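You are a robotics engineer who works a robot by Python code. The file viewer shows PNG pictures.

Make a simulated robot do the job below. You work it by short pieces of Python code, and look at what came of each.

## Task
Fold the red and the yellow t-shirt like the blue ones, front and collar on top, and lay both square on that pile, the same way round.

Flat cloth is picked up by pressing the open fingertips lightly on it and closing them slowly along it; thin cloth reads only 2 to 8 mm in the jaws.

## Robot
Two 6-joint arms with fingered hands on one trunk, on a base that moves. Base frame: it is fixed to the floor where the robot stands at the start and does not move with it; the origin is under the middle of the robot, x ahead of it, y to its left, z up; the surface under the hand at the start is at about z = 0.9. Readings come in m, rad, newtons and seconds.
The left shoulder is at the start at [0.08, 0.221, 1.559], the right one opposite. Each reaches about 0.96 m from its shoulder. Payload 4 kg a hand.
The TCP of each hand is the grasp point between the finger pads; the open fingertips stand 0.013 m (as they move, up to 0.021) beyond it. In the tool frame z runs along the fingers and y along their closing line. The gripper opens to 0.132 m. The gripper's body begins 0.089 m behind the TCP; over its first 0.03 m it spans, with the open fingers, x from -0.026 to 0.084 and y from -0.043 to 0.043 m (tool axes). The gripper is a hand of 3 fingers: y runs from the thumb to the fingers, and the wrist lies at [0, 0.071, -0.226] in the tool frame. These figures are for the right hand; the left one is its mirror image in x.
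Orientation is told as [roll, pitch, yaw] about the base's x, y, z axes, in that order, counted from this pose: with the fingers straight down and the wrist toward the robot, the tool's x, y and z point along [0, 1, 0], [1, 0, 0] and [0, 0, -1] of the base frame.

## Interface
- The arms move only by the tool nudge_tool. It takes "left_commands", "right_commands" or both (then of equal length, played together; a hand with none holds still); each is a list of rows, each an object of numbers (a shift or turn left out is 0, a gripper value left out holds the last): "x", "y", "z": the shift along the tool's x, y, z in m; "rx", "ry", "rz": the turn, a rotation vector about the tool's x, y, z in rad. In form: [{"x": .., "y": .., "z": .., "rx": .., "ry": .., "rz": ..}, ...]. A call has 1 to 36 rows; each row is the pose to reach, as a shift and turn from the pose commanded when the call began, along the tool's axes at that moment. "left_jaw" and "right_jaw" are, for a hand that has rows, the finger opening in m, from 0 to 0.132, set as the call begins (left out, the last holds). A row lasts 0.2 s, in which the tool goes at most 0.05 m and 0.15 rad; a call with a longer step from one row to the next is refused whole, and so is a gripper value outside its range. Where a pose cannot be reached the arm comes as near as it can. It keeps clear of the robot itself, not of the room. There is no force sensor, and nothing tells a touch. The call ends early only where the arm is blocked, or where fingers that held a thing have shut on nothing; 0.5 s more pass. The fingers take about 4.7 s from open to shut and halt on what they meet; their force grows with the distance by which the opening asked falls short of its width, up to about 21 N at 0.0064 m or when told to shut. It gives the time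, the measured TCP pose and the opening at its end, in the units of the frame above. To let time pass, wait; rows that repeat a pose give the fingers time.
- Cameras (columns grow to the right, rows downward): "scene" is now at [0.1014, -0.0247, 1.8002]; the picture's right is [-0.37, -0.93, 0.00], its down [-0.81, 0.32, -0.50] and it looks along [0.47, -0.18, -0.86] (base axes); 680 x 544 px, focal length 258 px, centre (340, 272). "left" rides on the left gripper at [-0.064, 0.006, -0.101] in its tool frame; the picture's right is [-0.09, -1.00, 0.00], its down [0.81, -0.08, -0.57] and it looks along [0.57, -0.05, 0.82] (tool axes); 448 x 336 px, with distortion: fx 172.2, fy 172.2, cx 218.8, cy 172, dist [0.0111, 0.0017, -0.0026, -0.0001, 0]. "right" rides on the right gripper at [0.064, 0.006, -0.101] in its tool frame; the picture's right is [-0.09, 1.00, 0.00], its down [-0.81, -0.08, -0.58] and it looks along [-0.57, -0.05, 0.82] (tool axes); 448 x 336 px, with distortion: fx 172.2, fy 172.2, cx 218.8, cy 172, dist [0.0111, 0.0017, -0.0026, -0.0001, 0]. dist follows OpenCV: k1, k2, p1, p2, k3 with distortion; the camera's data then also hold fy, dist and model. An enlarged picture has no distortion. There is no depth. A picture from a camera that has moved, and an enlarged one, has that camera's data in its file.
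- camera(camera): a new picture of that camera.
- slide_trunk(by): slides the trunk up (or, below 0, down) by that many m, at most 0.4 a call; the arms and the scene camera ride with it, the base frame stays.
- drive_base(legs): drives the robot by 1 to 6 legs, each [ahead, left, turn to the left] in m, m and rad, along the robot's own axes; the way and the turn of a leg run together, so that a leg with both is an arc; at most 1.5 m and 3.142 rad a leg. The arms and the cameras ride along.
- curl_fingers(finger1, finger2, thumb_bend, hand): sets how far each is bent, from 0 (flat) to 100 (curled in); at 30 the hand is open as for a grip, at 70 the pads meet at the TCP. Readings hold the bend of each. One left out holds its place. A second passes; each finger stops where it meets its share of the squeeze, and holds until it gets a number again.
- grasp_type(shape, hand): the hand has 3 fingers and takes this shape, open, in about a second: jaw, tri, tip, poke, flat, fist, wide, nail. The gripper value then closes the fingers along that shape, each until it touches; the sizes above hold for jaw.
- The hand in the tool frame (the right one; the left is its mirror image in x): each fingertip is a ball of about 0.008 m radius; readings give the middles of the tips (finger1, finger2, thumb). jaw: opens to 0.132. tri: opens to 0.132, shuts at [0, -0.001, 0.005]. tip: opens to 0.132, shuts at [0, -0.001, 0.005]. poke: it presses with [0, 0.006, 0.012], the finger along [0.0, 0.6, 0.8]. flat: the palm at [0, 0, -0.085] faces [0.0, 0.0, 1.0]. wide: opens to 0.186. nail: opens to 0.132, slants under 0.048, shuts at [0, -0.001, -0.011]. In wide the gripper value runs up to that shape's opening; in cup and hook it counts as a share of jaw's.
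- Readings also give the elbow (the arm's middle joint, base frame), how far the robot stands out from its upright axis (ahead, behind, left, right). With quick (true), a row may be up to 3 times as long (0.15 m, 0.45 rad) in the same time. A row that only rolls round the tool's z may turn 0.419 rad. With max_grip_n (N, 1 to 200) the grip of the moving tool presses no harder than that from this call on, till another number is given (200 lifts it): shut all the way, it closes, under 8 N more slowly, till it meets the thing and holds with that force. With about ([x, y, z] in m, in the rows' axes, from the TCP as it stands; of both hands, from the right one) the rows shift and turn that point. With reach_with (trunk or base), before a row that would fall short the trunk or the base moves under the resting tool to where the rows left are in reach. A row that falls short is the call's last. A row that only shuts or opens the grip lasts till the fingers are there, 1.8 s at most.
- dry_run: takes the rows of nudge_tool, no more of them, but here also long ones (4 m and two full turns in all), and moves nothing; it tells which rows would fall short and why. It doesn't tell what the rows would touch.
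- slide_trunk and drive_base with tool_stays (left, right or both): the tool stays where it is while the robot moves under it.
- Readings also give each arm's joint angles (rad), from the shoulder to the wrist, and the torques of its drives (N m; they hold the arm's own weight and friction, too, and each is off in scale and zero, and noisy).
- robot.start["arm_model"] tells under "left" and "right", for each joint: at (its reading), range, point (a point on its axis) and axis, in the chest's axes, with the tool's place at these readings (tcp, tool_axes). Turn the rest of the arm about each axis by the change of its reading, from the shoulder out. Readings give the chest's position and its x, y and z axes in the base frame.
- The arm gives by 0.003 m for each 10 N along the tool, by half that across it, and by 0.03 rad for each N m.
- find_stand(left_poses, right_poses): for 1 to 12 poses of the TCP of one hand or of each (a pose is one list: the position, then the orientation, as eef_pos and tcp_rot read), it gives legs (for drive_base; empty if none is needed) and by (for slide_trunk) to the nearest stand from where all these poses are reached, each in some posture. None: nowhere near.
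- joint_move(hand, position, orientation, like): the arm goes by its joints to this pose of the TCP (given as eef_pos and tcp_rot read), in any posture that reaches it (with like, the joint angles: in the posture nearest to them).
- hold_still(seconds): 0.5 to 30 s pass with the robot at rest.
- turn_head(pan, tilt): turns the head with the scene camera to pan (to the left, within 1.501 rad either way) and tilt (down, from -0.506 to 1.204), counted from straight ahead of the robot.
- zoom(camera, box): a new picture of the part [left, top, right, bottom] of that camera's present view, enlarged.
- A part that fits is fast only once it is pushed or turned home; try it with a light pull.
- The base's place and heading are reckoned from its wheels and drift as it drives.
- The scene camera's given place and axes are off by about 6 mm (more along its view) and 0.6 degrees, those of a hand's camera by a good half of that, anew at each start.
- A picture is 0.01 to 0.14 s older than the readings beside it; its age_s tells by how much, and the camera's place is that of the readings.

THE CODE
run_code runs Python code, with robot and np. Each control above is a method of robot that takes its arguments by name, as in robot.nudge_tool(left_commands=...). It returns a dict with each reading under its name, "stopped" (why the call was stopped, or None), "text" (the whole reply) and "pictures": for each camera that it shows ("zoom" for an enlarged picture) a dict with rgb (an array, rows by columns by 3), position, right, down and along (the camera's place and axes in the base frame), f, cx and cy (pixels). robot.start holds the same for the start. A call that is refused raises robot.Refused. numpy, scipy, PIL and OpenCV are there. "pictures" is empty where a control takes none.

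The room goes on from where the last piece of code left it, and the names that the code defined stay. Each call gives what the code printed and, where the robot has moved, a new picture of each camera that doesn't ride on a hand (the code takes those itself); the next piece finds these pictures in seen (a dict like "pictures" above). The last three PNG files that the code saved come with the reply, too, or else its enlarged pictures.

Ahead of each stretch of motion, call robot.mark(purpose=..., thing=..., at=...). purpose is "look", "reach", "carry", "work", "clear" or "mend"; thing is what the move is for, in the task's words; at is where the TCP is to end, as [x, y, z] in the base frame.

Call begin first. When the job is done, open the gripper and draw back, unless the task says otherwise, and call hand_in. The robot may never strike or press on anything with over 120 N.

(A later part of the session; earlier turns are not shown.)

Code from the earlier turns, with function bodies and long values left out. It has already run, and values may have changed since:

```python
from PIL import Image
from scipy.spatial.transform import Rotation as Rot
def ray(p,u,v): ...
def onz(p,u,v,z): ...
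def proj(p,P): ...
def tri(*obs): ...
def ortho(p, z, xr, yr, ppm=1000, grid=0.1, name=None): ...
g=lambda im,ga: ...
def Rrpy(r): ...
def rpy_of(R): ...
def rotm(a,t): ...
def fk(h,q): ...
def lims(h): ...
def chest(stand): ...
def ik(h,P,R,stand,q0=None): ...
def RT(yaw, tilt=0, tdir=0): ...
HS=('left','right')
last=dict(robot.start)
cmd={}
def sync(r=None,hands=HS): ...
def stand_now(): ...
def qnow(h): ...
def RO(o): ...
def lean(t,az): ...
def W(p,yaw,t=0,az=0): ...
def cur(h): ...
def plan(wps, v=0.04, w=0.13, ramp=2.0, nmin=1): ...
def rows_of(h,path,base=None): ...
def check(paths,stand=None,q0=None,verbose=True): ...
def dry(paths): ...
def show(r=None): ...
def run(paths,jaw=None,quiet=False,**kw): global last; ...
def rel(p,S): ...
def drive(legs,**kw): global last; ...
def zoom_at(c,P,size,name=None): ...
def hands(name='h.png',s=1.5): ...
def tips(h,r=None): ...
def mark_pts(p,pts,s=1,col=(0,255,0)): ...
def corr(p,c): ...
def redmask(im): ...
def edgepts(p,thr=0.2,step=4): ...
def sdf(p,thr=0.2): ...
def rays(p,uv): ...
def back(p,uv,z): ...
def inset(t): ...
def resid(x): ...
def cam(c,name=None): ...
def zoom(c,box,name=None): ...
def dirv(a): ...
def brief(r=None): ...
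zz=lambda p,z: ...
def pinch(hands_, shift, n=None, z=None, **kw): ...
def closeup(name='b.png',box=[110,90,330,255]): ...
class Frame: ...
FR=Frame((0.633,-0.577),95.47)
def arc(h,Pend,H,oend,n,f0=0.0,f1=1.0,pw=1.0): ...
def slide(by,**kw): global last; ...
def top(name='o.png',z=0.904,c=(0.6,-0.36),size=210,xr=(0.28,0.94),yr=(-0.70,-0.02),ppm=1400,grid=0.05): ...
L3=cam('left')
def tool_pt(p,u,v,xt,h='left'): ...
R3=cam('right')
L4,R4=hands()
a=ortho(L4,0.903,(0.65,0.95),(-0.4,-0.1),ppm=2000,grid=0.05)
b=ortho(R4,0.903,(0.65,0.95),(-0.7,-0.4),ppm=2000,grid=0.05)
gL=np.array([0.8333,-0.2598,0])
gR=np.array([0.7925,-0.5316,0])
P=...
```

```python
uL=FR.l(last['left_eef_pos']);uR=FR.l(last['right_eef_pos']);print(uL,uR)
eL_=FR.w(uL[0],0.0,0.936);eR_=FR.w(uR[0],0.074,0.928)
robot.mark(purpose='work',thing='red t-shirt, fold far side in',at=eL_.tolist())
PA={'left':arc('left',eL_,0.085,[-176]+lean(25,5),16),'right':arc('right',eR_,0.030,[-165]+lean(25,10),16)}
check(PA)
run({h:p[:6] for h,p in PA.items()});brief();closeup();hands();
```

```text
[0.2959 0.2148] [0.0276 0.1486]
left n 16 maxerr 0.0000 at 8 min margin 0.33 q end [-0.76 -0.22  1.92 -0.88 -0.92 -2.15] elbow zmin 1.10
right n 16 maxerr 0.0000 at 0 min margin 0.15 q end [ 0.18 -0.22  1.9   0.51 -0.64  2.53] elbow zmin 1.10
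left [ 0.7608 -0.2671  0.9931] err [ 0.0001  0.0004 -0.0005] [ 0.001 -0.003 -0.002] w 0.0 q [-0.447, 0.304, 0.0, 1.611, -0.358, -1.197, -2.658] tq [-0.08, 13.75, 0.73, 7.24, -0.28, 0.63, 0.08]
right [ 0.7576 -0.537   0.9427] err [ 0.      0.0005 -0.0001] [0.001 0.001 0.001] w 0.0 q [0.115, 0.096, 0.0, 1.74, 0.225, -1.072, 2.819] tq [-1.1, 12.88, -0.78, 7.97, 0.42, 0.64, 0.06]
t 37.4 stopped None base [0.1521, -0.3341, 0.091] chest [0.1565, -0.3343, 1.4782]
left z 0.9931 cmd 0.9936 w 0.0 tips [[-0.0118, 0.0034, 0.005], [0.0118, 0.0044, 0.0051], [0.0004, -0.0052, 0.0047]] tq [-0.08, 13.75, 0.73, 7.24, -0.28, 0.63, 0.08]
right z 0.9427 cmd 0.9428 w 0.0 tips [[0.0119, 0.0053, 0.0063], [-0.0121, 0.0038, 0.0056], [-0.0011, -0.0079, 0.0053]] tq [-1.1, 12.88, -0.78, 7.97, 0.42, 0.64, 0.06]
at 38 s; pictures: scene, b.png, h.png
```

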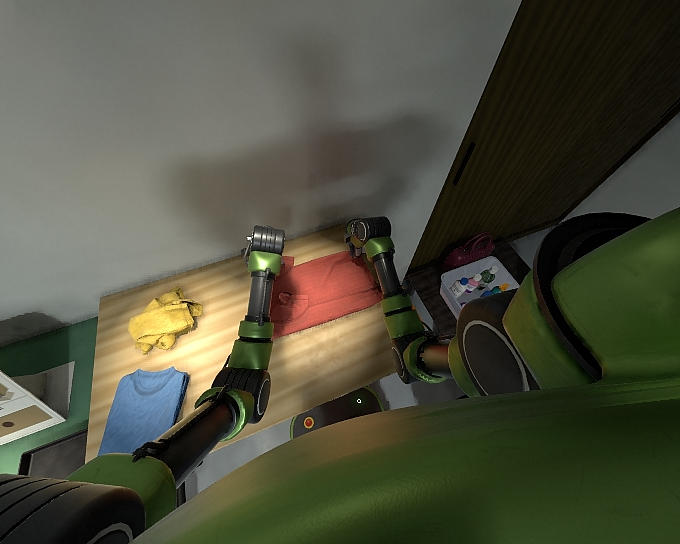

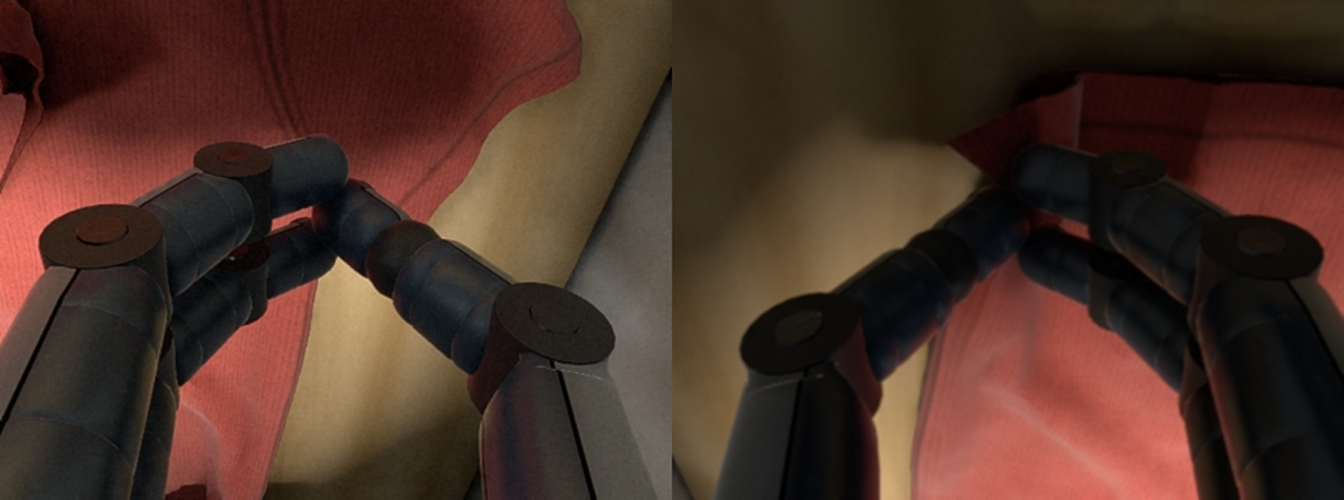

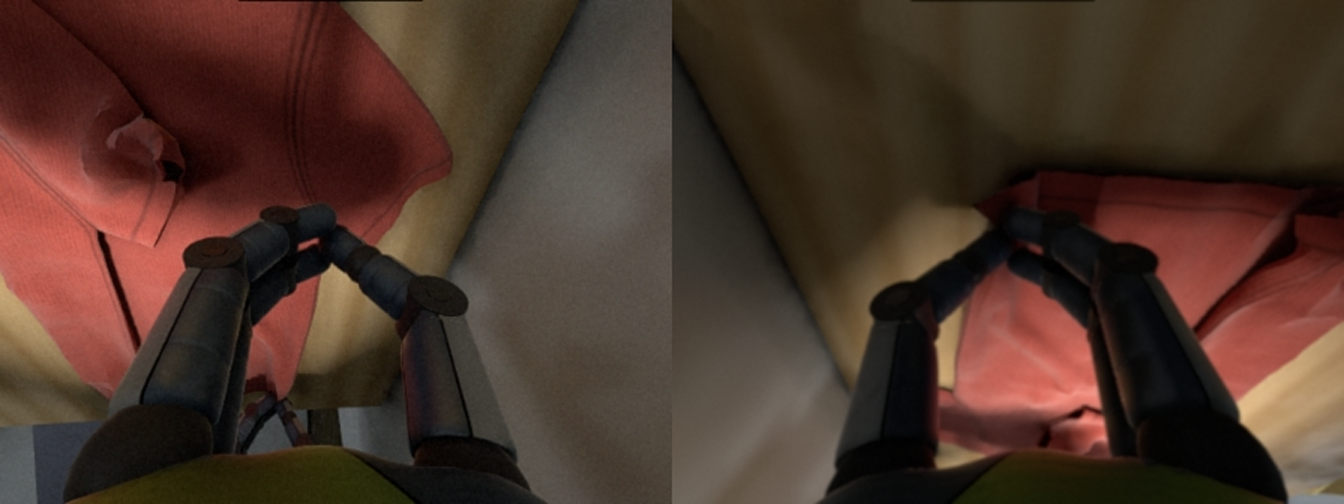

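```python
L5=cam('left');L5['rgb']=g(L5['rgb'],0.7);ortho(L5,0.903,(0.65,0.95),(-0.4,-0.1),ppm=2000,grid=0.05,name='o2.png');
```

```text
at 40 s; pictures: o2.png
```

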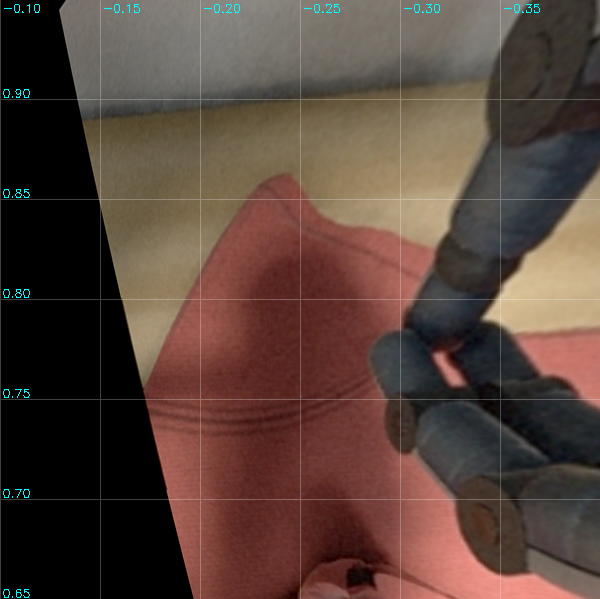

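```python
gL=np.array([0.816,-0.257,0])
robot.mark(purpose='mend',thing='red t-shirt, far sleeve',at=zz(gL,0.915).tolist())
P=plan({'left':[W(zz(gL-[0.008,0,0],0.945),-174,0,188),W(zz(gL,0.912),-174,2,188)]},v=0.02,nmin=10)
run(P,jaw=0.044,max_grip_n=200);closeup('a.png')
pinch(['left'],{'left':-0.018*dirv(6)});brief();closeup();
```

```text
left [ 0.818  -0.2568  0.916 ] err [0.002  0.0002 0.004 ] [ 0.001 -0.014  0.004] w 0.0427 q [-0.37, 0.511, 0.0, 1.094, -0.29, -0.984, -2.665] tq [0.3, 12.84, 1.37, 4.1, 0.09, 0.32, 0.2]
right [ 0.7571 -0.5372  0.9432] err [-0.0005  0.0003  0.0004] [-0.001  0.001  0.001] w 0.0 q [0.115, 0.098, 0.0, 1.74, 0.225, -1.072, 2.819] tq [-1.31, 13.23, -0.79, 7.58, 0.31, 0.71, 0.04]
t 42.6 stopped None base [0.1521, -0.3341, 0.091] chest [0.1552, -0.3343, 1.4784]
left [ 0.8013 -0.2593  0.9158] err [ 0.0032 -0.0004  0.0038] [ 0.    -0.009  0.002] w 0.0 q [-0.382, 0.461, 0.0, 1.176, -0.288, -1.021, -2.665] tq [-0.05, 10.41, 0.67, 3.27, -0.05, -0.1, 0.0]
right [ 0.7578 -0.5373  0.9431] err [0.0002 0.0002 0.0003] [0.001 0.001 0.001] w 0.0 q [0.115, 0.098, 0.0, 1.74, 0.225, -1.072, 2.819] tq [-1.15, 12.0, -0.79, 7.69, 0.43, 0.64, 0.05]
t 45.2 stopped None base [0.1521, -0.3341, 0.091] chest [0.1559, -0.3345, 1.4782]
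left z 0.9158 cmd 0.9120 w 0.0 tips [[-0.0116, 0.0042, 0.0042], [0.0118, 0.005, 0.005], [0.0006, -0.0084, 0.0042]] tq [-0.05, 10.41, 0.67, 3.27, -0.05, -0.1, 0.0]
right z 0.9431 cmd 0.9428 w 0.0 tips [[0.0119, 0.0053, 0.0063], [-0.0121, 0.0038, 0.0056], [-0.0011, -0.0079, 0.0053]] tq [-1.15, 12.0, -0.79, 7.69, 0.43, 0.64, 0.05]
at 45 s; pictures: scene, a.png, b.png
```

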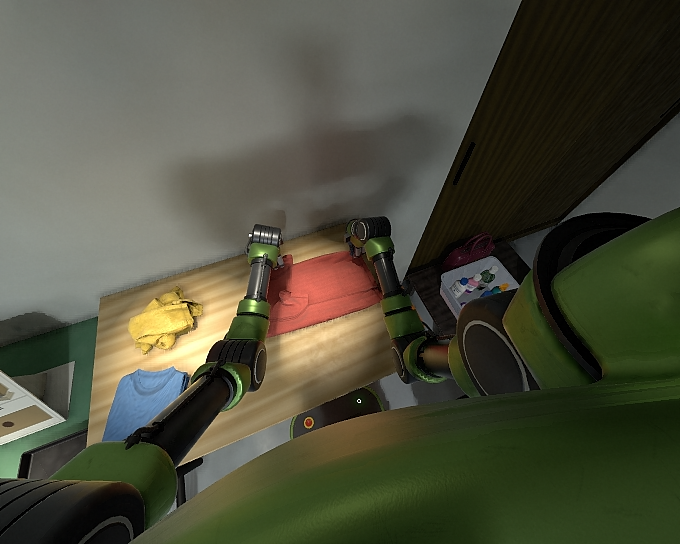

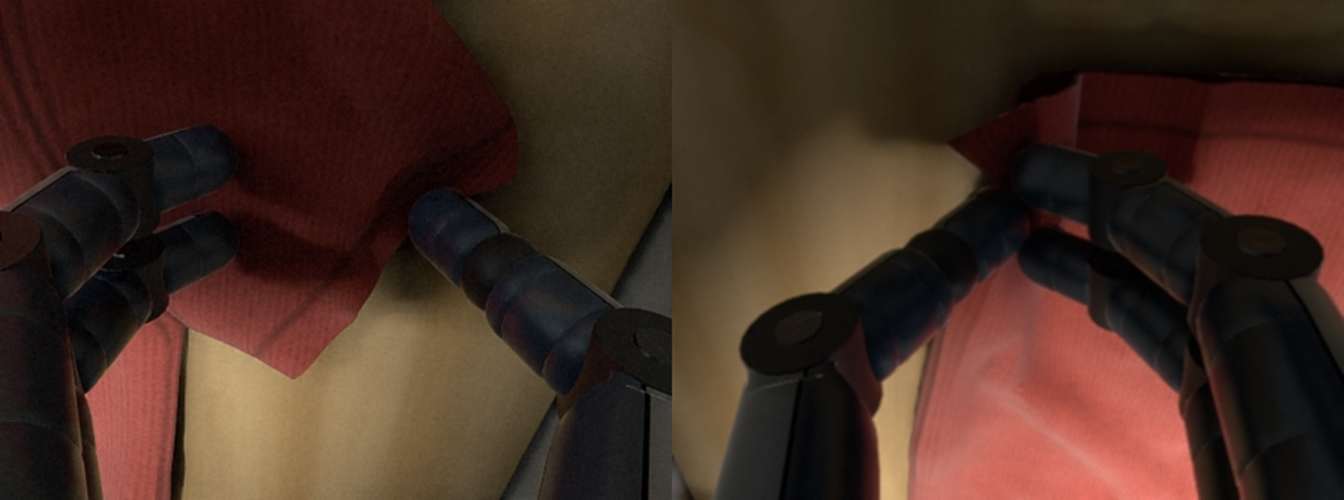

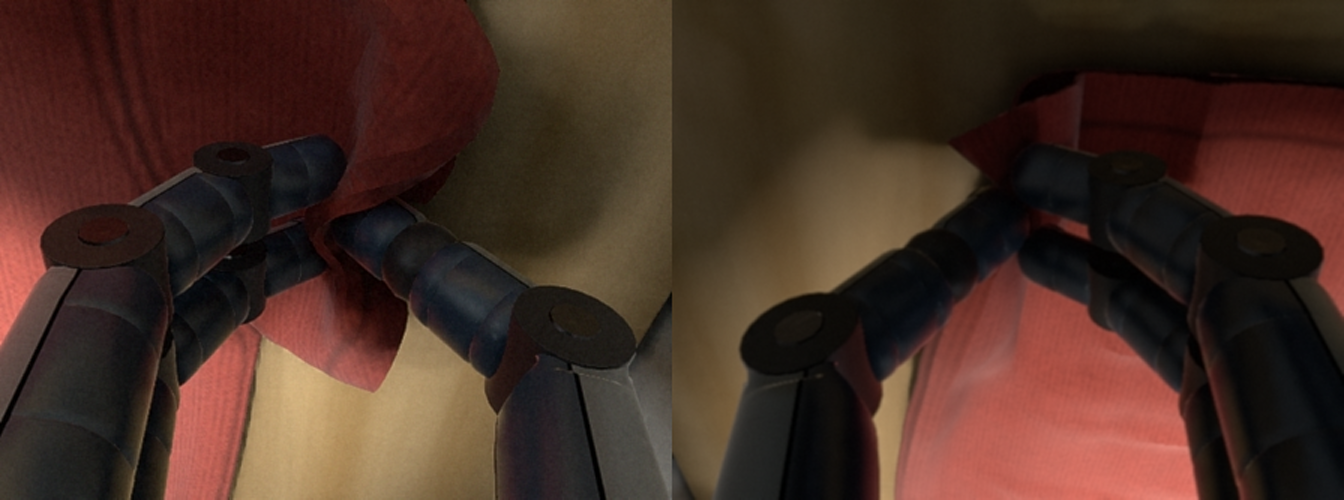

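```python
uL=FR.l(last['left_eef_pos']);print(uL)
eL_=FR.w(uL[0],0.014,0.936)
robot.mark(purpose='work',thing='red t-shirt, fold far side in',at=eL_.tolist())
pl_=arc('left',eL_,0.078,[-176]+lean(32,5),16)
pr_=np.vstack([np.repeat(PA['right'][5:6],6,0),PA['right'][6:]]);pr_[6:,4:]*=np.linspace(1,1.28,10)[:,None]
P={'left':pl_,'right':pr_};check(P);run(P);brief();T=top();closeup();
```

```text
[0.3002 0.1978]
left n 16 maxerr 0.0000 at 9 min margin 0.31 q end [-0.76 -0.24  1.88 -1.06 -0.83 -1.99] elbow zmin 1.10
right n 16 maxerr 0.0000 at 13 min margin 0.18 q end [ 0.2  -0.27  1.89  0.74 -0.5   2.31] elbow zmin 1.10
left [ 0.6189 -0.2763  0.9357] err [ 0.0006  0.0005 -0.0003] [ 0.001 -0.001 -0.004] w 0.0 q [-0.77, -0.243, 0.0, 1.88, -1.073, -0.834, -1.979] tq [0.16, 3.61, 0.89, 6.81, -0.7, 0.57, 0.0]
right [ 0.7047 -0.5419  0.9282] err [0.0007 0.0006 0.0002] [-0.001 -0.001 -0.001] w 0.0 q [0.202, -0.276, 0.0, 1.885, 0.756, -0.49, 2.286] tq [-1.3, 4.78, -0.78, 7.7, 0.61, 0.88, 0.06]
t 49.0 stopped None base [0.1521, -0.3341, 0.091] chest [0.1545, -0.3341, 1.4782]
left z 0.9357 cmd 0.9360 w 0.0 tips [[-0.0116, 0.0042, 0.0042], [0.0118, 0.005, 0.005], [0.0006, -0.0084, 0.0042]] tq [0.16, 3.61, 0.89, 6.81, -0.7, 0.57, 0.0]
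right z 0.9282 cmd 0.9280 w 0.0 tips [[0.0119, 0.0053, 0.0063], [-0.0121, 0.0038, 0.0056], [-0.0011, -0.0079, 0.0053]] tq [-1.3, 4.78, -0.78, 7.7, 0.61, 0.88, 0.06]
at 49 s; pictures: scene, o.png, b.png
```

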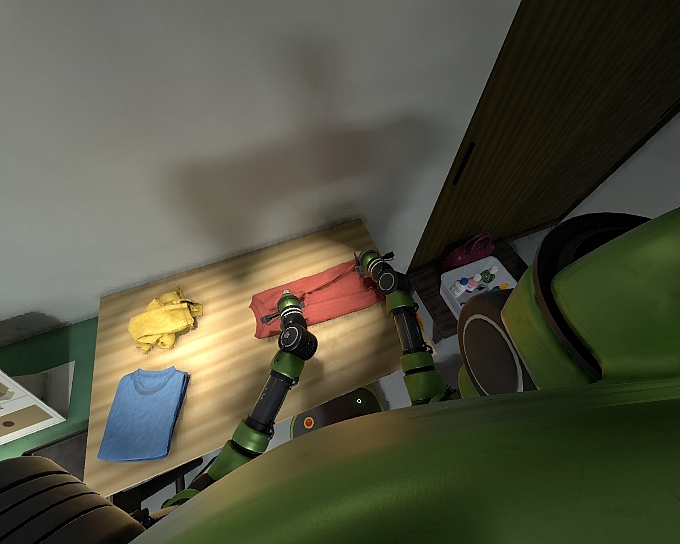

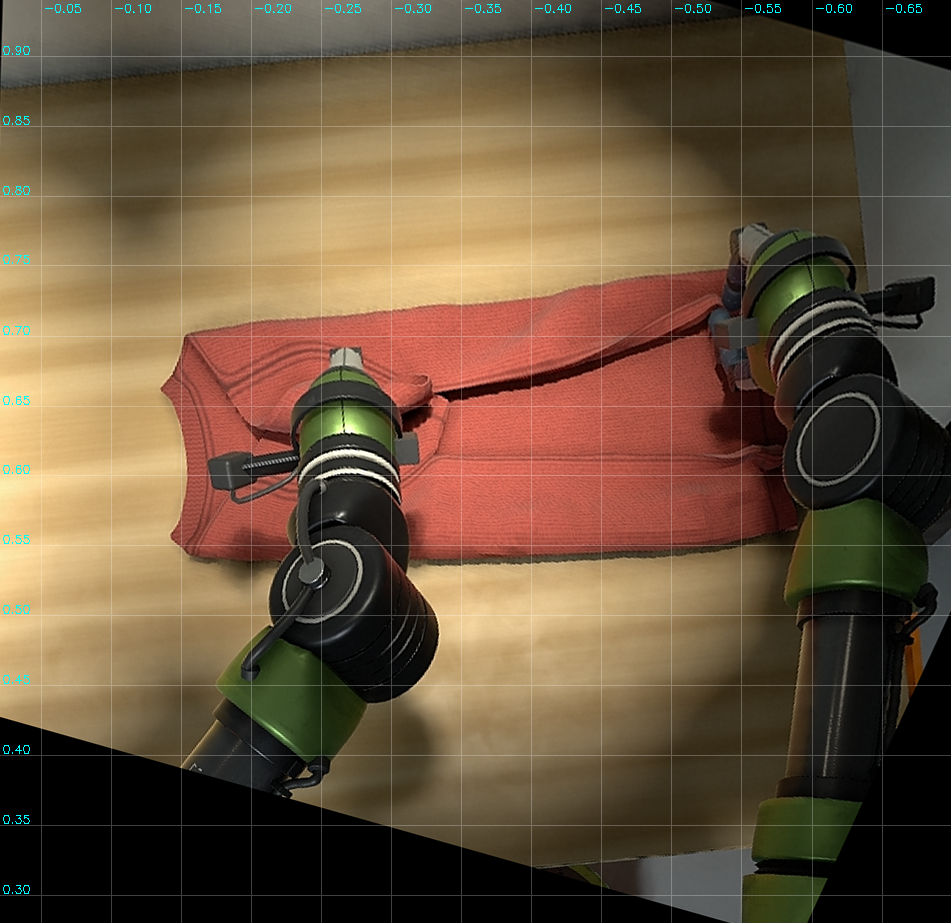

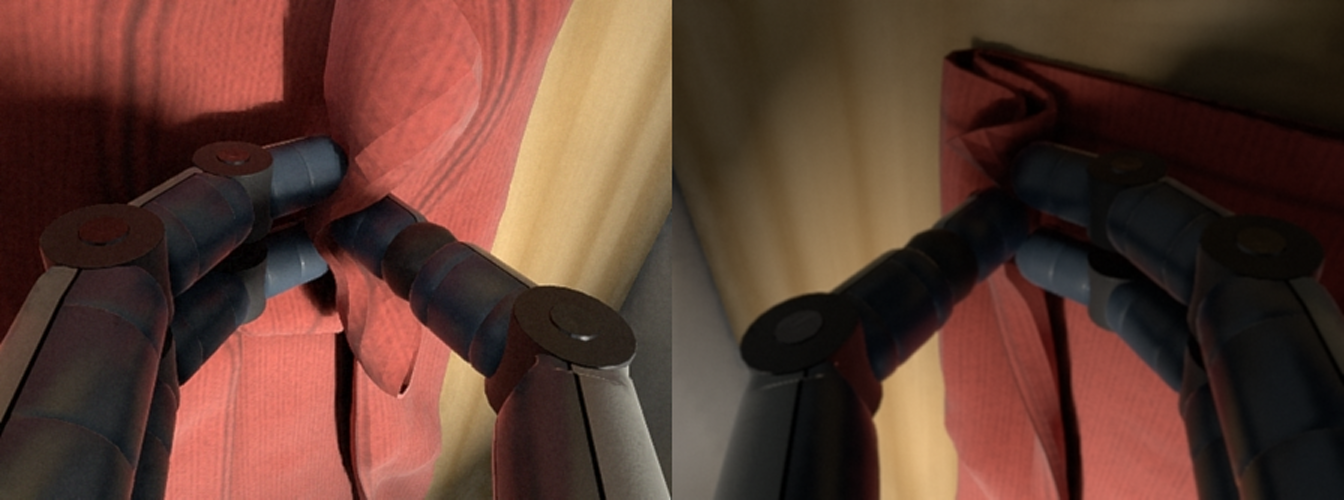

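```python
robot.mark(purpose='work',thing='red t-shirt, set the fold line',at=FR.w(uL[0],0.002,0.934).tolist())
P=plan({'left':[W(FR.w(uL[0],0.002,0.934),-176,36,5)],'right':[W(FR.w(uR[0]-0.002,0.040,0.929),-165,38,10)]},v=0.012,ramp=1)
check(P);run(P,quiet=True)
T=top('o2.png')
robot.mark(purpose='clear',thing='red t-shirt',at=FR.w(uL[0],-0.02,0.945).tolist())
P=plan({'left':[W(FR.w(uL[0],-0.016,0.941),-176,26,5)],'right':[W(FR.w(uR[0]-0.002,0.022,0.934),-165,26,10)]},nmin=7,ramp=0.5)
run(P,jaw=0.036)
T=top();closeup();
```

```text
left n 4 maxerr 0.0000 at 2 min margin 0.69 q end [-0.82 -0.28  1.87 -1.22 -0.84 -1.84] elbow zmin 1.11
right n 4 maxerr 0.0000 at 3 min margin 0.64 q end [ 0.26 -0.39  1.92  1.14 -0.43  1.9 ] elbow zmin 1.11
left [ 0.5885 -0.2793  0.9403] err [ 0.      0.0004 -0.0007] [ 0.002 -0.    -0.002] w 0.0367 q [-0.805, -0.267, 0.0, 1.965, -0.93, -0.944, -2.096] tq [0.14, 4.11, 1.26, 7.98, -0.66, 0.44, -0.02]
right [ 0.6529 -0.5491  0.9338] err [ 0.0004  0.0004 -0.0002] [-0.004  0.001  0.   ] w 0.0372 q [0.234, -0.368, 0.0, 2.026, 0.616, -0.63, 2.412] tq [-1.78, 3.65, -0.75, 7.9, 0.47, 0.69, 0.07]
t 53.2 stopped None base [0.1521, -0.3341, 0.091] chest [0.1542, -0.334, 1.4782]
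at 53 s; pictures: scene, o2.png, o.png, b.png
```

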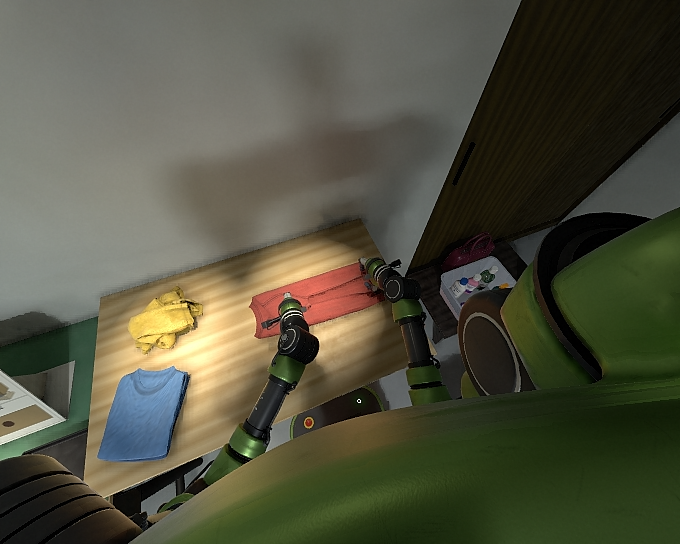

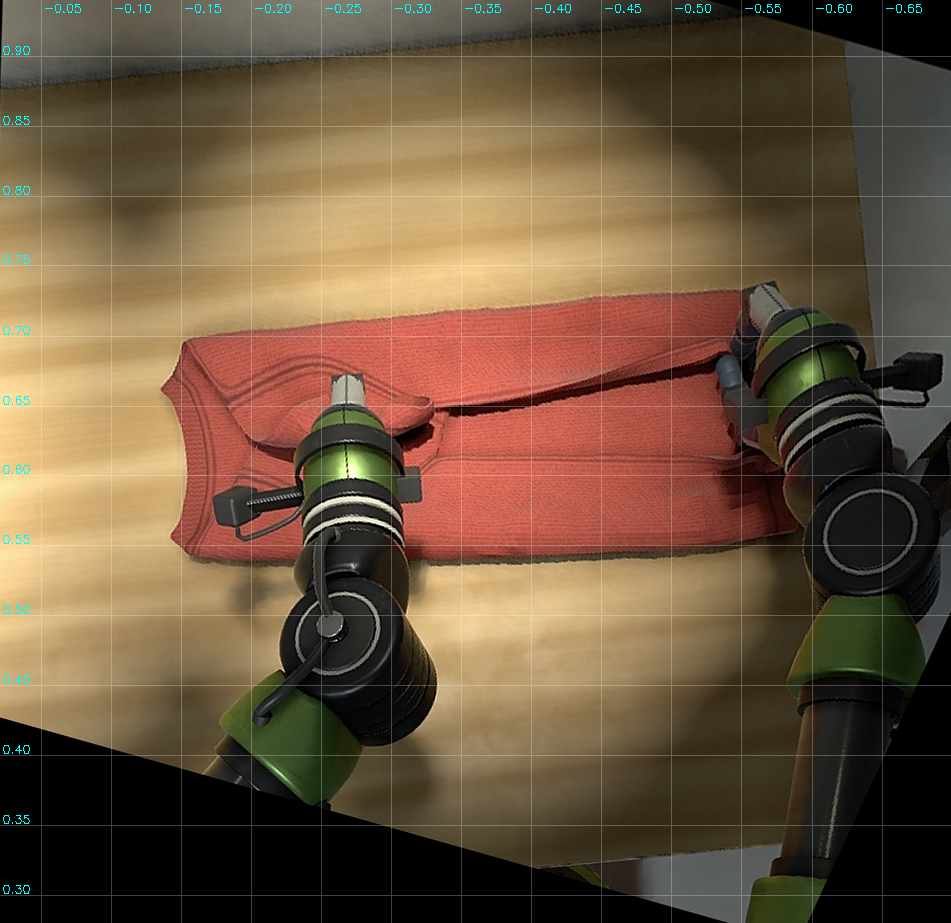

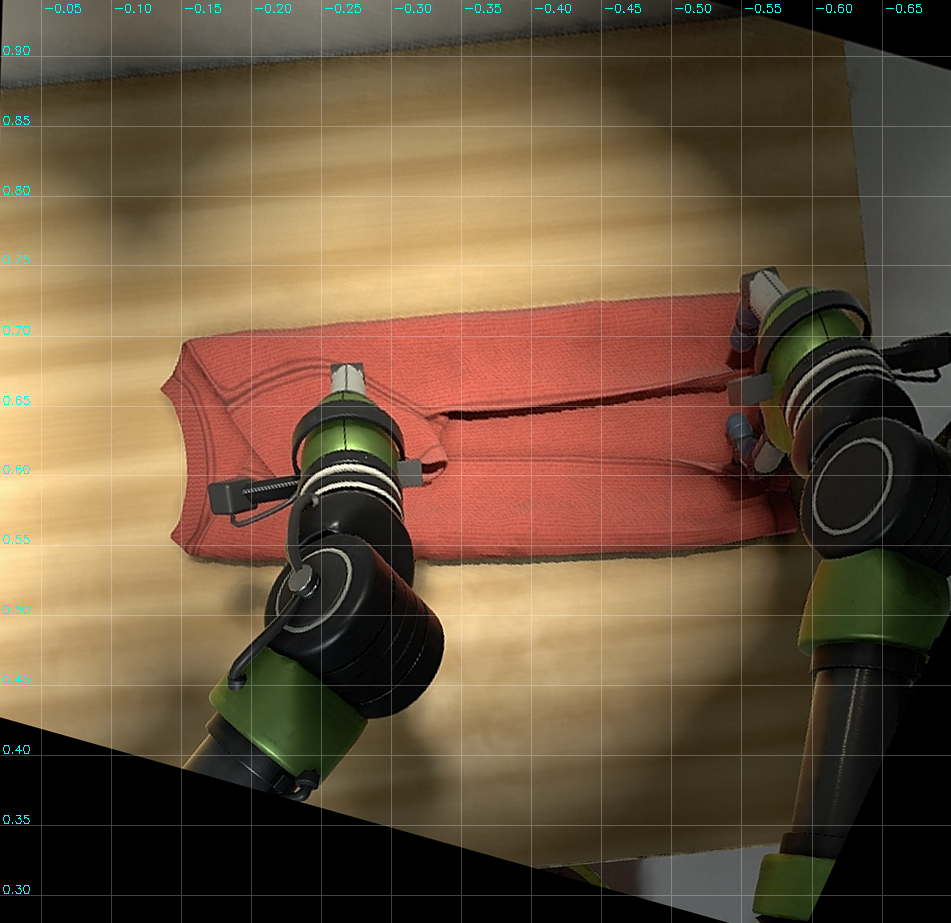

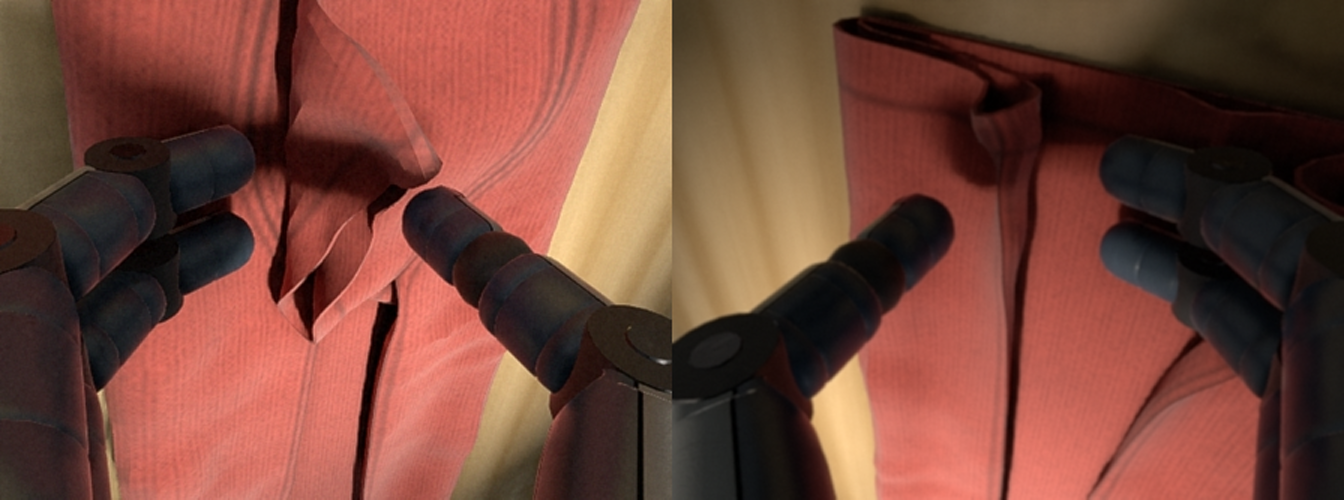

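```python
def spheres(h,a,pts,w=0.04):
    P_=a[:3];R_=RO(a[3:]);sx=1 if h=='right' else -1;S=[]
    T_=lambda p:P_+R_@np.array([p[0]*sx,p[1],p[2]])
    for t in np.linspace(0,1,7): S.append((*(pts[1]+(pts[2]-pts[1])*t),0.06))
    for t in np.linspace(0.12,0.9,9): S.append((*(pts[2]+(pts[4]-pts[2])*t),0.05 if t<0.5 else 0.04))
    S.append((*pts[4],0.06))
    for p,r in [((0,0.026,-0.172),0.042),((0,0,-0.14),0.045),((0,0,-0.11),0.04),((0.07,0.006,-0.11),0.022),((0.06,0.01,-0.135),0.018),((-0.04,0,-0.12),0.02)]:
        S.append((*T_(p),r))
    k=0.036+w*0.3
    for y,z in [(0.035,-0.08),(k,-0.048),((k+w/2)/2+0.006,-0.022),(w/2+0.008,0.004)]:
        r=0.012 if z<-0.01 else 0.008
        for x in (-0.013,0.013): S.append((*T_((x,y,z)),r))
        S.append((*T_((0,-y,z)),r))
    return np.array(S)
def other_static(paths):
    n=len(next(iter(paths.values())));return {h:(paths[h] if h in paths else np.repeat(cur(h)[None],n,0)) for h in HS}
WALL=(np.array([0.902,-0.255,0]),dirv(5.3))
def clear(paths,stand=None,q0=None,w=0.04):
    paths=other_static(paths);res=check(paths,stand,q0);D=[];wl=[];tb=[]
    for i in range(len(paths['left'])):
        A=spheres('left',paths['left'][i],res['left'][i][3],w);B=spheres('right',paths['right'][i],res['right'][i][3],w)
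        d=np.linalg.norm(A[:,None,:3]-B[None,:,:3],axis=2)-A[:,3:4]-B[None,:,3];j=np.unravel_index(d.argmin(),d.shape)
        D.append((d.min(),i,j));S=np.vstack([A,B])
        wl.append((-(S[:,:3]-WALL[0])@WALL[1]-S[:,3]).min());tb.append((S[:,2]-S[:,3]).min())
    m=min(D);print('arm gap %.3f row %d'%(m[0],m[1]),[int(x) for x in m[2]],'wall gap %.3f'%min(wl),'lowest %.3f'%min(tb))
    return res
def qend(res): return {h:res[h][-1][0] for h in res}
preL=W([0.682,-0.172,0.965],95,6,185);preR=W([0.558,-0.178,0.965],-95,8,5)
P=plan({'left':[W(FR.w(uL[0],-0.055,0.937),-172,6,5),W([0.58,-0.26,0.98],-140,14,0),W([0.68,-0.20,1.0],-70,32,0),W([0.74,-0.16,1.0],0,34,0),W([0.72,-0.16,0.99],60,18,0),preL],
        'right':[W(FR.w(uR[0],-0.0,0.95),-163,15,10),W([0.60,-0.53,0.985],-150,10,10),W([0.56,-0.46,0.99],-130,10,10),W([0.55,-0.38,0.99],-115,10,10),W([0.55,-0.27,0.98],-100,10,10),preR]},w=0.14)
res=clear(P);print([round(float(l[2]),2) for l in res['left']]);print([round(float(l[2]),2) for l in res['right']])
```

```text
left n 40 maxerr 0.0148 at 24 min margin 0.00 q end [-0.07  0.31  1.54  0.73 -1.82  1.88] elbow zmin 1.10
right n 40 maxerr 0.0000 at 39 min margin 0.24 q end [-0.74  0.08  1.84  0.34 -1.27  2.45] elbow zmin 1.10
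arm gap 0.005 row 39 [22, 20] wall gap 0.108 lowest 0.911
[0.59, 0.56, 0.55, 0.54, 0.53, 0.52, 0.51, 0.47, 0.42, 0.37, 0.33, 0.29, 0.26, 0.22, 0.18, 0.14, 0.1, 0.05, 0.01, 0.0, 0.0, 0.0, 0.0, 0.0, 0.0, 0.0, 0.0, 0.0, 0.0, 0.0, 0.0, 0.0, 0.03, 0.06, 0.09, 0.12, 0.15, 0.17, 0.18, 0.19]
[0.53, 0.48, 0.41, 0.39, 0.38, 0.35, 0.32, 0.31, 0.29, 0.28, 0.27, 0.26, 0.25, 0.25, 0.24, 0.24, 0.24, 0.24, 0.24, 0.25, 0.25, 0.25, 0.26, 0.27, 0.28, 0.29, 0.3, 0.32, 0.34, 0.36, 0.39, 0.42, 0.45, 0.48, 0.52, 0.57, 0.57, 0.56, 0.56, 0.55]
at 53 s; pictures: none, as the robot has not moved
```

```python
preL=W([0.684,-0.172,0.96],97,4,185);preR=W([0.556,-0.178,0.96],-95,12,5)
P=plan({'left':[W(FR.w(uL[0],-0.055,0.937),-172,6,5),W([0.59,-0.26,0.975],-140,14,0),W([0.71,-0.20,0.985],-72,34,0),W([0.79,-0.16,0.985],0,40,0),W([0.75,-0.16,0.975],60,22,0),preL],
        'right':[W(FR.w(uR[0],-0.0,0.95),-163,15,10),W([0.60,-0.53,0.985],-150,10,10),W([0.56,-0.46,0.99],-130,10,10),W([0.55,-0.38,0.99],-115,10,10),W([0.55,-0.27,0.98],-100,12,10),preR]},w=0.145,ramp=1.5)
res=clear(P);print([round(float(l[2]),2) for l in res['left']])
def dry(paths):
    n=len(next(iter(paths.values())));idx=np.unique(np.linspace(0,n-1,min(n,36)).round().astype(int))
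    r=robot.dry_run(**{h+'_commands':rows_of(h,p[idx]) for h,p in paths.items()});t=r['text'].split('\n');print('\n'.join(x for x in t if 'fingertips' not in x));return r['text'].startswith('every row')
dry(P)
```

```text
left n 39 maxerr 0.0000 at 37 min margin 0.11 q end [-0.07  0.29  1.57  0.72 -1.77  1.88] elbow zmin 1.10
right n 39 maxerr 0.0000 at 4 min margin 0.24 q end [-0.77  0.04  1.86  0.29 -1.2   2.44] elbow zmin 1.10
arm gap 0.006 row 38 [10, 18] wall gap 0.070 lowest 0.912
[0.58, 0.55, 0.54, 0.54, 0.53, 0.53, 0.52, 0.47, 0.43, 0.39, 0.36, 0.33, 0.3, 0.27, 0.24, 0.21, 0.18, 0.15, 0.13, 0.12, 0.11, 0.11, 0.11, 0.11, 0.12, 0.12, 0.12, 0.12, 0.12, 0.12, 0.13, 0.15, 0.17, 0.19, 0.2, 0.22, 0.23, 0.23, 0.24]
left hand would fall short: row 24, 25, 26, 27, 28, 29, 30, 31, 32, 33, 34, 35, 36 (row 24: joint 6 at its end (1 is at the shoulder); short by 0.001 m and 2.915 rad; another posture of the arm reaches the last pose; with reach_with the robot looks for a place from which the rows are in reach)
right hand would fall short: row 31, 32 (row 31: the arm would meet the other arm; short by 0.008 m and 0.017 rad; the last pose is in reach with the trunk moved by -0.1 m; with reach_with the robot looks for a place from which the rows are in reach)
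at 53 s; pictures: scene
```

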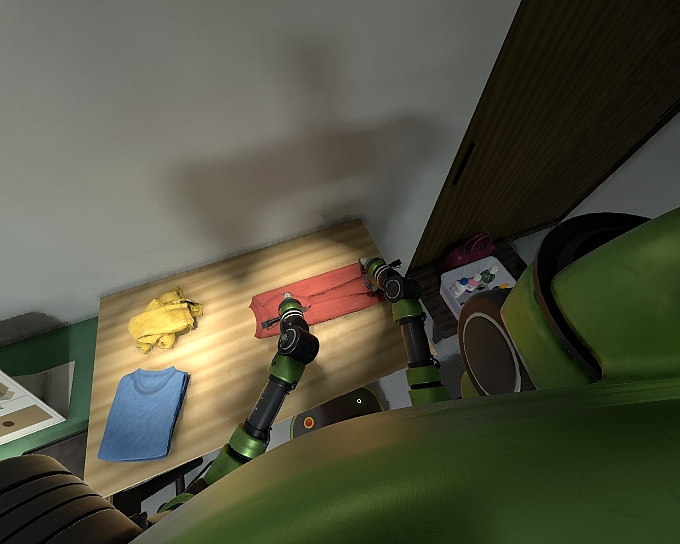

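```python
def rows_of(h,path,base=None):
    P0,R0_=base or cmd[h];out=[];prev=np.zeros(3)
    for a in path:
        d=R0_.T@(a[:3]-P0);rv=Rot.from_matrix(R0_.T@RO(a[3:])).as_rotvec();n=np.linalg.norm(rv)
        if n>1e-6:
            alt=rv-2*np.pi*rv/n
            if np.linalg.norm(alt-prev)<np.linalg.norm(rv-prev): rv=alt
        prev=rv
        out.append(dict(zip(('x','y','z','rx','ry','rz'),[round(float(x),5) for x in np.r_[d,rv]])))
    return out
def WL(p,yaw,lx,ly): return np.r_[p,yaw,lx,ly]
def evalpose(aL,aR,stand,q0,w=0.04):
    o={};S={}
    for h,a in (('left',aL),('right',aR)):
        q,e,m,pts=ik(h,a[:3],RO(a[3:]),stand,q0[h]);o[h]=(q,e,m);S[h]=spheres(h,a,pts,w)
    A,B=S['left'],S['right'];d=np.linalg.norm(A[:,None,:3]-B[None,:,:3],axis=2)-A[:,3:4]-B[None,:,3];j=np.unravel_index(d.argmin(),d.shape)
    return 'gap %.3f %s L e%.3f m%.2f R e%.3f m%.2f'%(d.min(),[int(x) for x in j],o['left'][1],o['left'][2],o['right'][1],o['right'][2])
Q={'left':np.array([-0.07,0.29,1.57,0.72,-1.77,1.88]),'right':np.array([-0.77,0.04,1.86,0.29,-1.2,2.44])}
K={'K1':(WL([0.684,-0.172,0.918],97,-4,-5),WL([0.556,-0.178,0.918],-95,8,-4)),
   'K2':(WL([0.695,-0.36,1.05],97,8,12),WL([0.57,-0.37,1.05],-95,20,12)),
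   'K3':(WL([0.71,-0.53,0.94],97,14,28),WL([0.585,-0.54,0.94],-95,24,28)),
   'K4':(WL([0.71,-0.545,0.918],97,0,4),WL([0.585,-0.555,0.918],-95,10,4))}
s_=stand_now()
for st in [s_,(s_[0],s_[1],s_[2],1.53),(s_[0]+0.05,s_[1],s_[2],1.53),(s_[0]+0.05,s_[1],s_[2]-0.15,1.54),(s_[0]+0.03,s_[1]+0.02,s_[2]-0.25,1.54)]:
    print(np.round(st,3))
    for k,(a,b) in K.items(): print('  ',k,evalpose(a,b,st,Q))
```

```text
[ 0.152 -0.334  0.091  1.478]
   K1 gap 0.004 [22, 20] L e0.000 m0.32 R e0.000 m0.55
   K2 gap 0.004 [22, 20] L e0.000 m0.35 R e0.000 m0.20
   K3 gap 0.004 [22, 20] L e0.000 m0.55 R e0.000 m0.17
   K4 gap -0.002 [22, 20] L e0.000 m0.62 R e0.000 m0.26
[ 0.152 -0.334  0.091  1.53 ]
   K1 gap 0.004 [22, 20] L e0.000 m0.43 R e0.000 m0.60
   K2 gap 0.004 [22, 20] L e0.000 m0.47 R e0.000 m0.32
   K3 gap 0.004 [22, 20] L e0.008 m0.18 R e0.000 m0.22
   K4 gap -0.002 [22, 20] L e0.006 m0.18 R e0.000 m0.36
[ 0.202 -0.334  0.091  1.53 ]
   K1 gap 0.004 [22, 20] L e0.000 m0.39 R e0.000 m0.48
   K2 gap 0.004 [22, 20] L e0.000 m0.44 R e0.000 m0.22
   K3 gap 0.004 [22, 20] L e0.000 m0.50 R e0.000 m0.13
   K4 gap -0.002 [22, 20] L e0.000 m0.70 R e0.000 m0.34
[ 0.202 -0.334 -0.059  1.54 ]
   K1 gap 0.004 [22, 20] L e0.000 m0.38 R e0.000 m0.55
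   K2 gap 0.004 [22, 20] L e0.000 m0.44 R e0.000 m0.32
   K3 gap 0.004 [22, 20] L e0.000 m0.47 R e0.000 m0.24
   K4 gap -0.002 [22, 20] L e0.000 m0.75 R e0.000 m0.41
[ 0.182 -0.314 -0.159  1.54 ]
   K1 gap 0.004 [22, 20] L e0.000 m0.39 R e0.000 m0.67
   K2 gap 0.004 [22, 20] L e0.000 m0.45 R e0.000 m0.40
   K3 gap 0.004 [22, 20] L e0.000 m0.45 R e0.000 m0.26
   K4 gap -0.002 [22, 20] L e0.000 m0.74 R e0.000 m0.39
at 53 s; pictures: none, as the robot has not moved
```

```python
def spheres(h,a,pts,w=0.04):
    P_=a[:3];R_=RO(a[3:]);sx=1 if h=='right' else -1;S=[]
    T_=lambda p:P_+R_@np.array([p[0]*sx,p[1],p[2]])
    for t in np.linspace(0,1,7): S.append((*(pts[1]+(pts[2]-pts[1])*t),0.06))
    for t in np.linspace(0.12,0.9,9): S.append((*(pts[2]+(pts[4]-pts[2])*t),0.05 if t<0.5 else 0.04))
    S.append((*pts[4],0.06))
    for p,r in [((0,0.026,-0.172),0.042),((0,0,-0.14),0.042),((0,0,-0.11),0.036),((0.068,0.006,-0.108),0.018),((0.06,0.02,-0.13),0.014),((-0.034,0,-0.125),0.014)]:
        S.append((*T_(p),r))
    k=0.036+w*0.3
    for y,z in [(0.035,-0.08),(k,-0.048),((k+w/2)/2+0.006,-0.022),(w/2+0.008,0.004)]:
        r=0.012 if z<-0.01 else 0.008
        for x in (-0.013,0.013): S.append((*T_((x,y,z)),r))
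        S.append((*T_((0,-y,z)),r))
    return np.array(S)
preL=WL([0.684,-0.172,0.955],97,-4,-5);preR=WL([0.556,-0.19,0.955],-95,8,0)
P=plan({'left':[W(FR.w(uL[0],-0.055,0.937),-172,6,5),W([0.59,-0.26,0.975],-140,14,0),W([0.71,-0.20,0.985],-72,34,0),W([0.79,-0.16,0.985],0,40,0),W([0.75,-0.16,0.975],60,22,-10),preL],
        'right':[W(FR.w(uR[0],-0.0,0.95),-163,15,10),W([0.60,-0.53,0.985],-150,10,10),W([0.56,-0.47,0.99],-130,10,10),W([0.55,-0.40,0.99],-115,10,10),W([0.55,-0.30,0.98],-100,10,10),preR]},w=0.145,ramp=1.5)
res=clear(P)
if dry(P):
    robot.mark(purpose='reach',thing='red t-shirt, shoulders',at=preL[:3].tolist())
    run(P,jaw=0.044);T=top();L6,R6=hands()
```

```text
left n 39 maxerr 0.0000 at 37 min margin 0.11 q end [-0.04  0.28  1.54  0.8  -1.76  1.85] elbow zmin 1.10
right n 39 maxerr 0.0000 at 4 min margin 0.24 q end [-0.73  0.05  1.85  0.34 -1.26  2.43] elbow zmin 1.10
arm gap 0.028 row 38 [10, 18] wall gap 0.070 lowest 0.912
every row is in reach
left [ 0.6846 -0.171   0.9543] err [ 0.0006  0.001  -0.0007] [-0.001  0.002 -0.001] w 0.0439 q [-0.035, 0.269, 0.0, 1.552, 0.798, -1.758, 1.85] tq [0.4, 13.19, 1.42, 6.83, 0.47, 0.33, 0.03]
right [ 0.5568 -0.1901  0.9544] err [ 0.0008 -0.0001 -0.0006] [-0.    -0.002  0.004] w 0.0444 q [-0.737, 0.04, 0.0, 1.854, 0.339, -1.253, 2.426] tq [-1.07, 10.9, -0.71, 7.51, 0.53, 0.61, 0.0]
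t 62.6 stopped None base [0.1521, -0.3341, 0.091] chest [0.1558, -0.333, 1.4782]
at 63 s; pictures: scene, o.png, h.png
```

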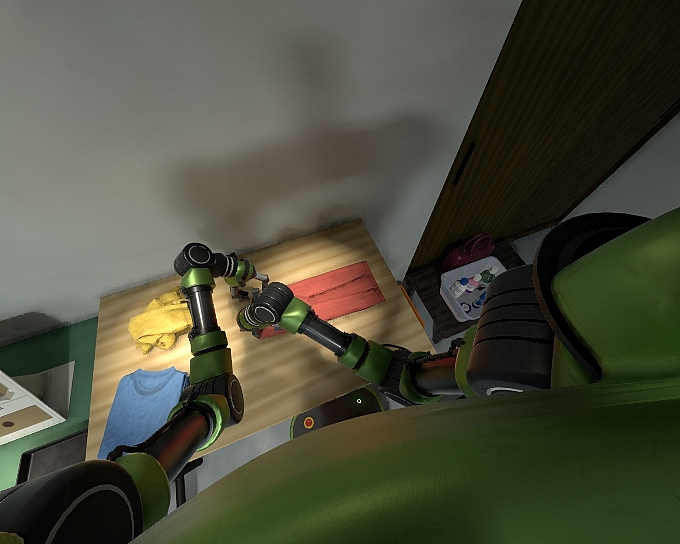

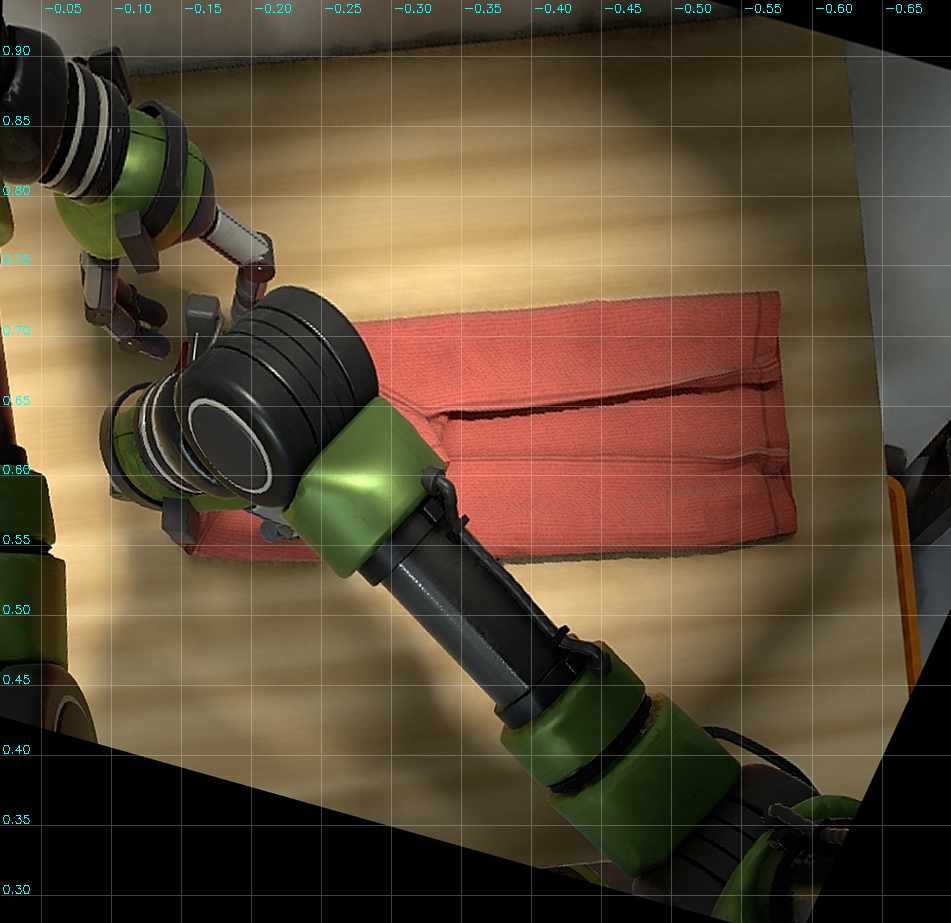

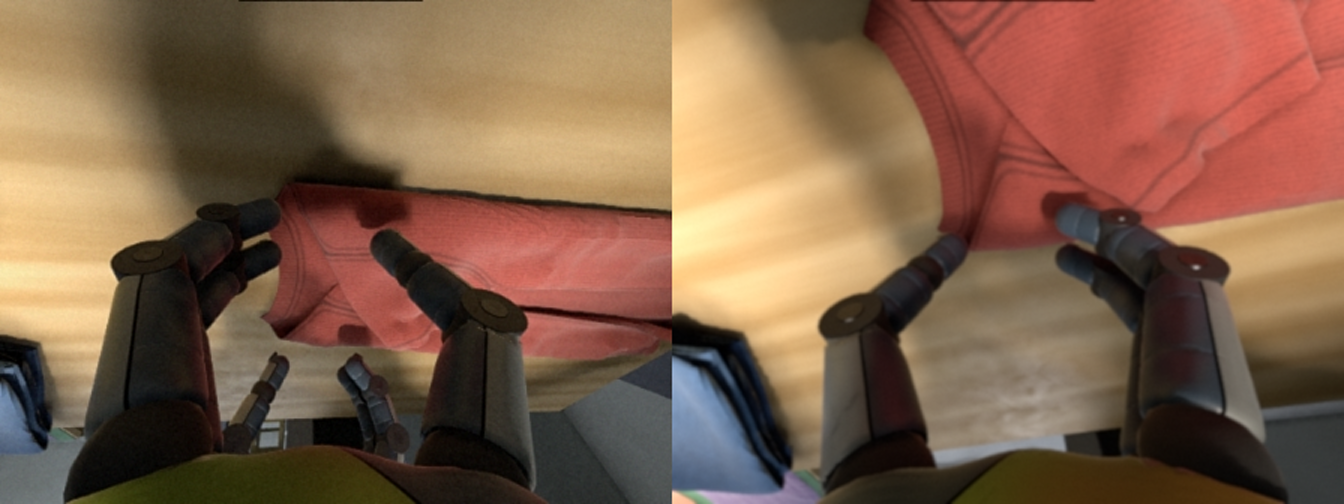

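```python
a=ortho(L6,0.907,(0.5,0.75),(-0.32,-0.07),ppm=2400,grid=0.025);b=ortho(R6,0.907,(0.5,0.75),(-0.32,-0.07),ppm=2400,grid=0.025)
Image.fromarray(np.hstack([a,b])).save('o2.png')
```

```text
at 63 s; pictures: o2.png
```

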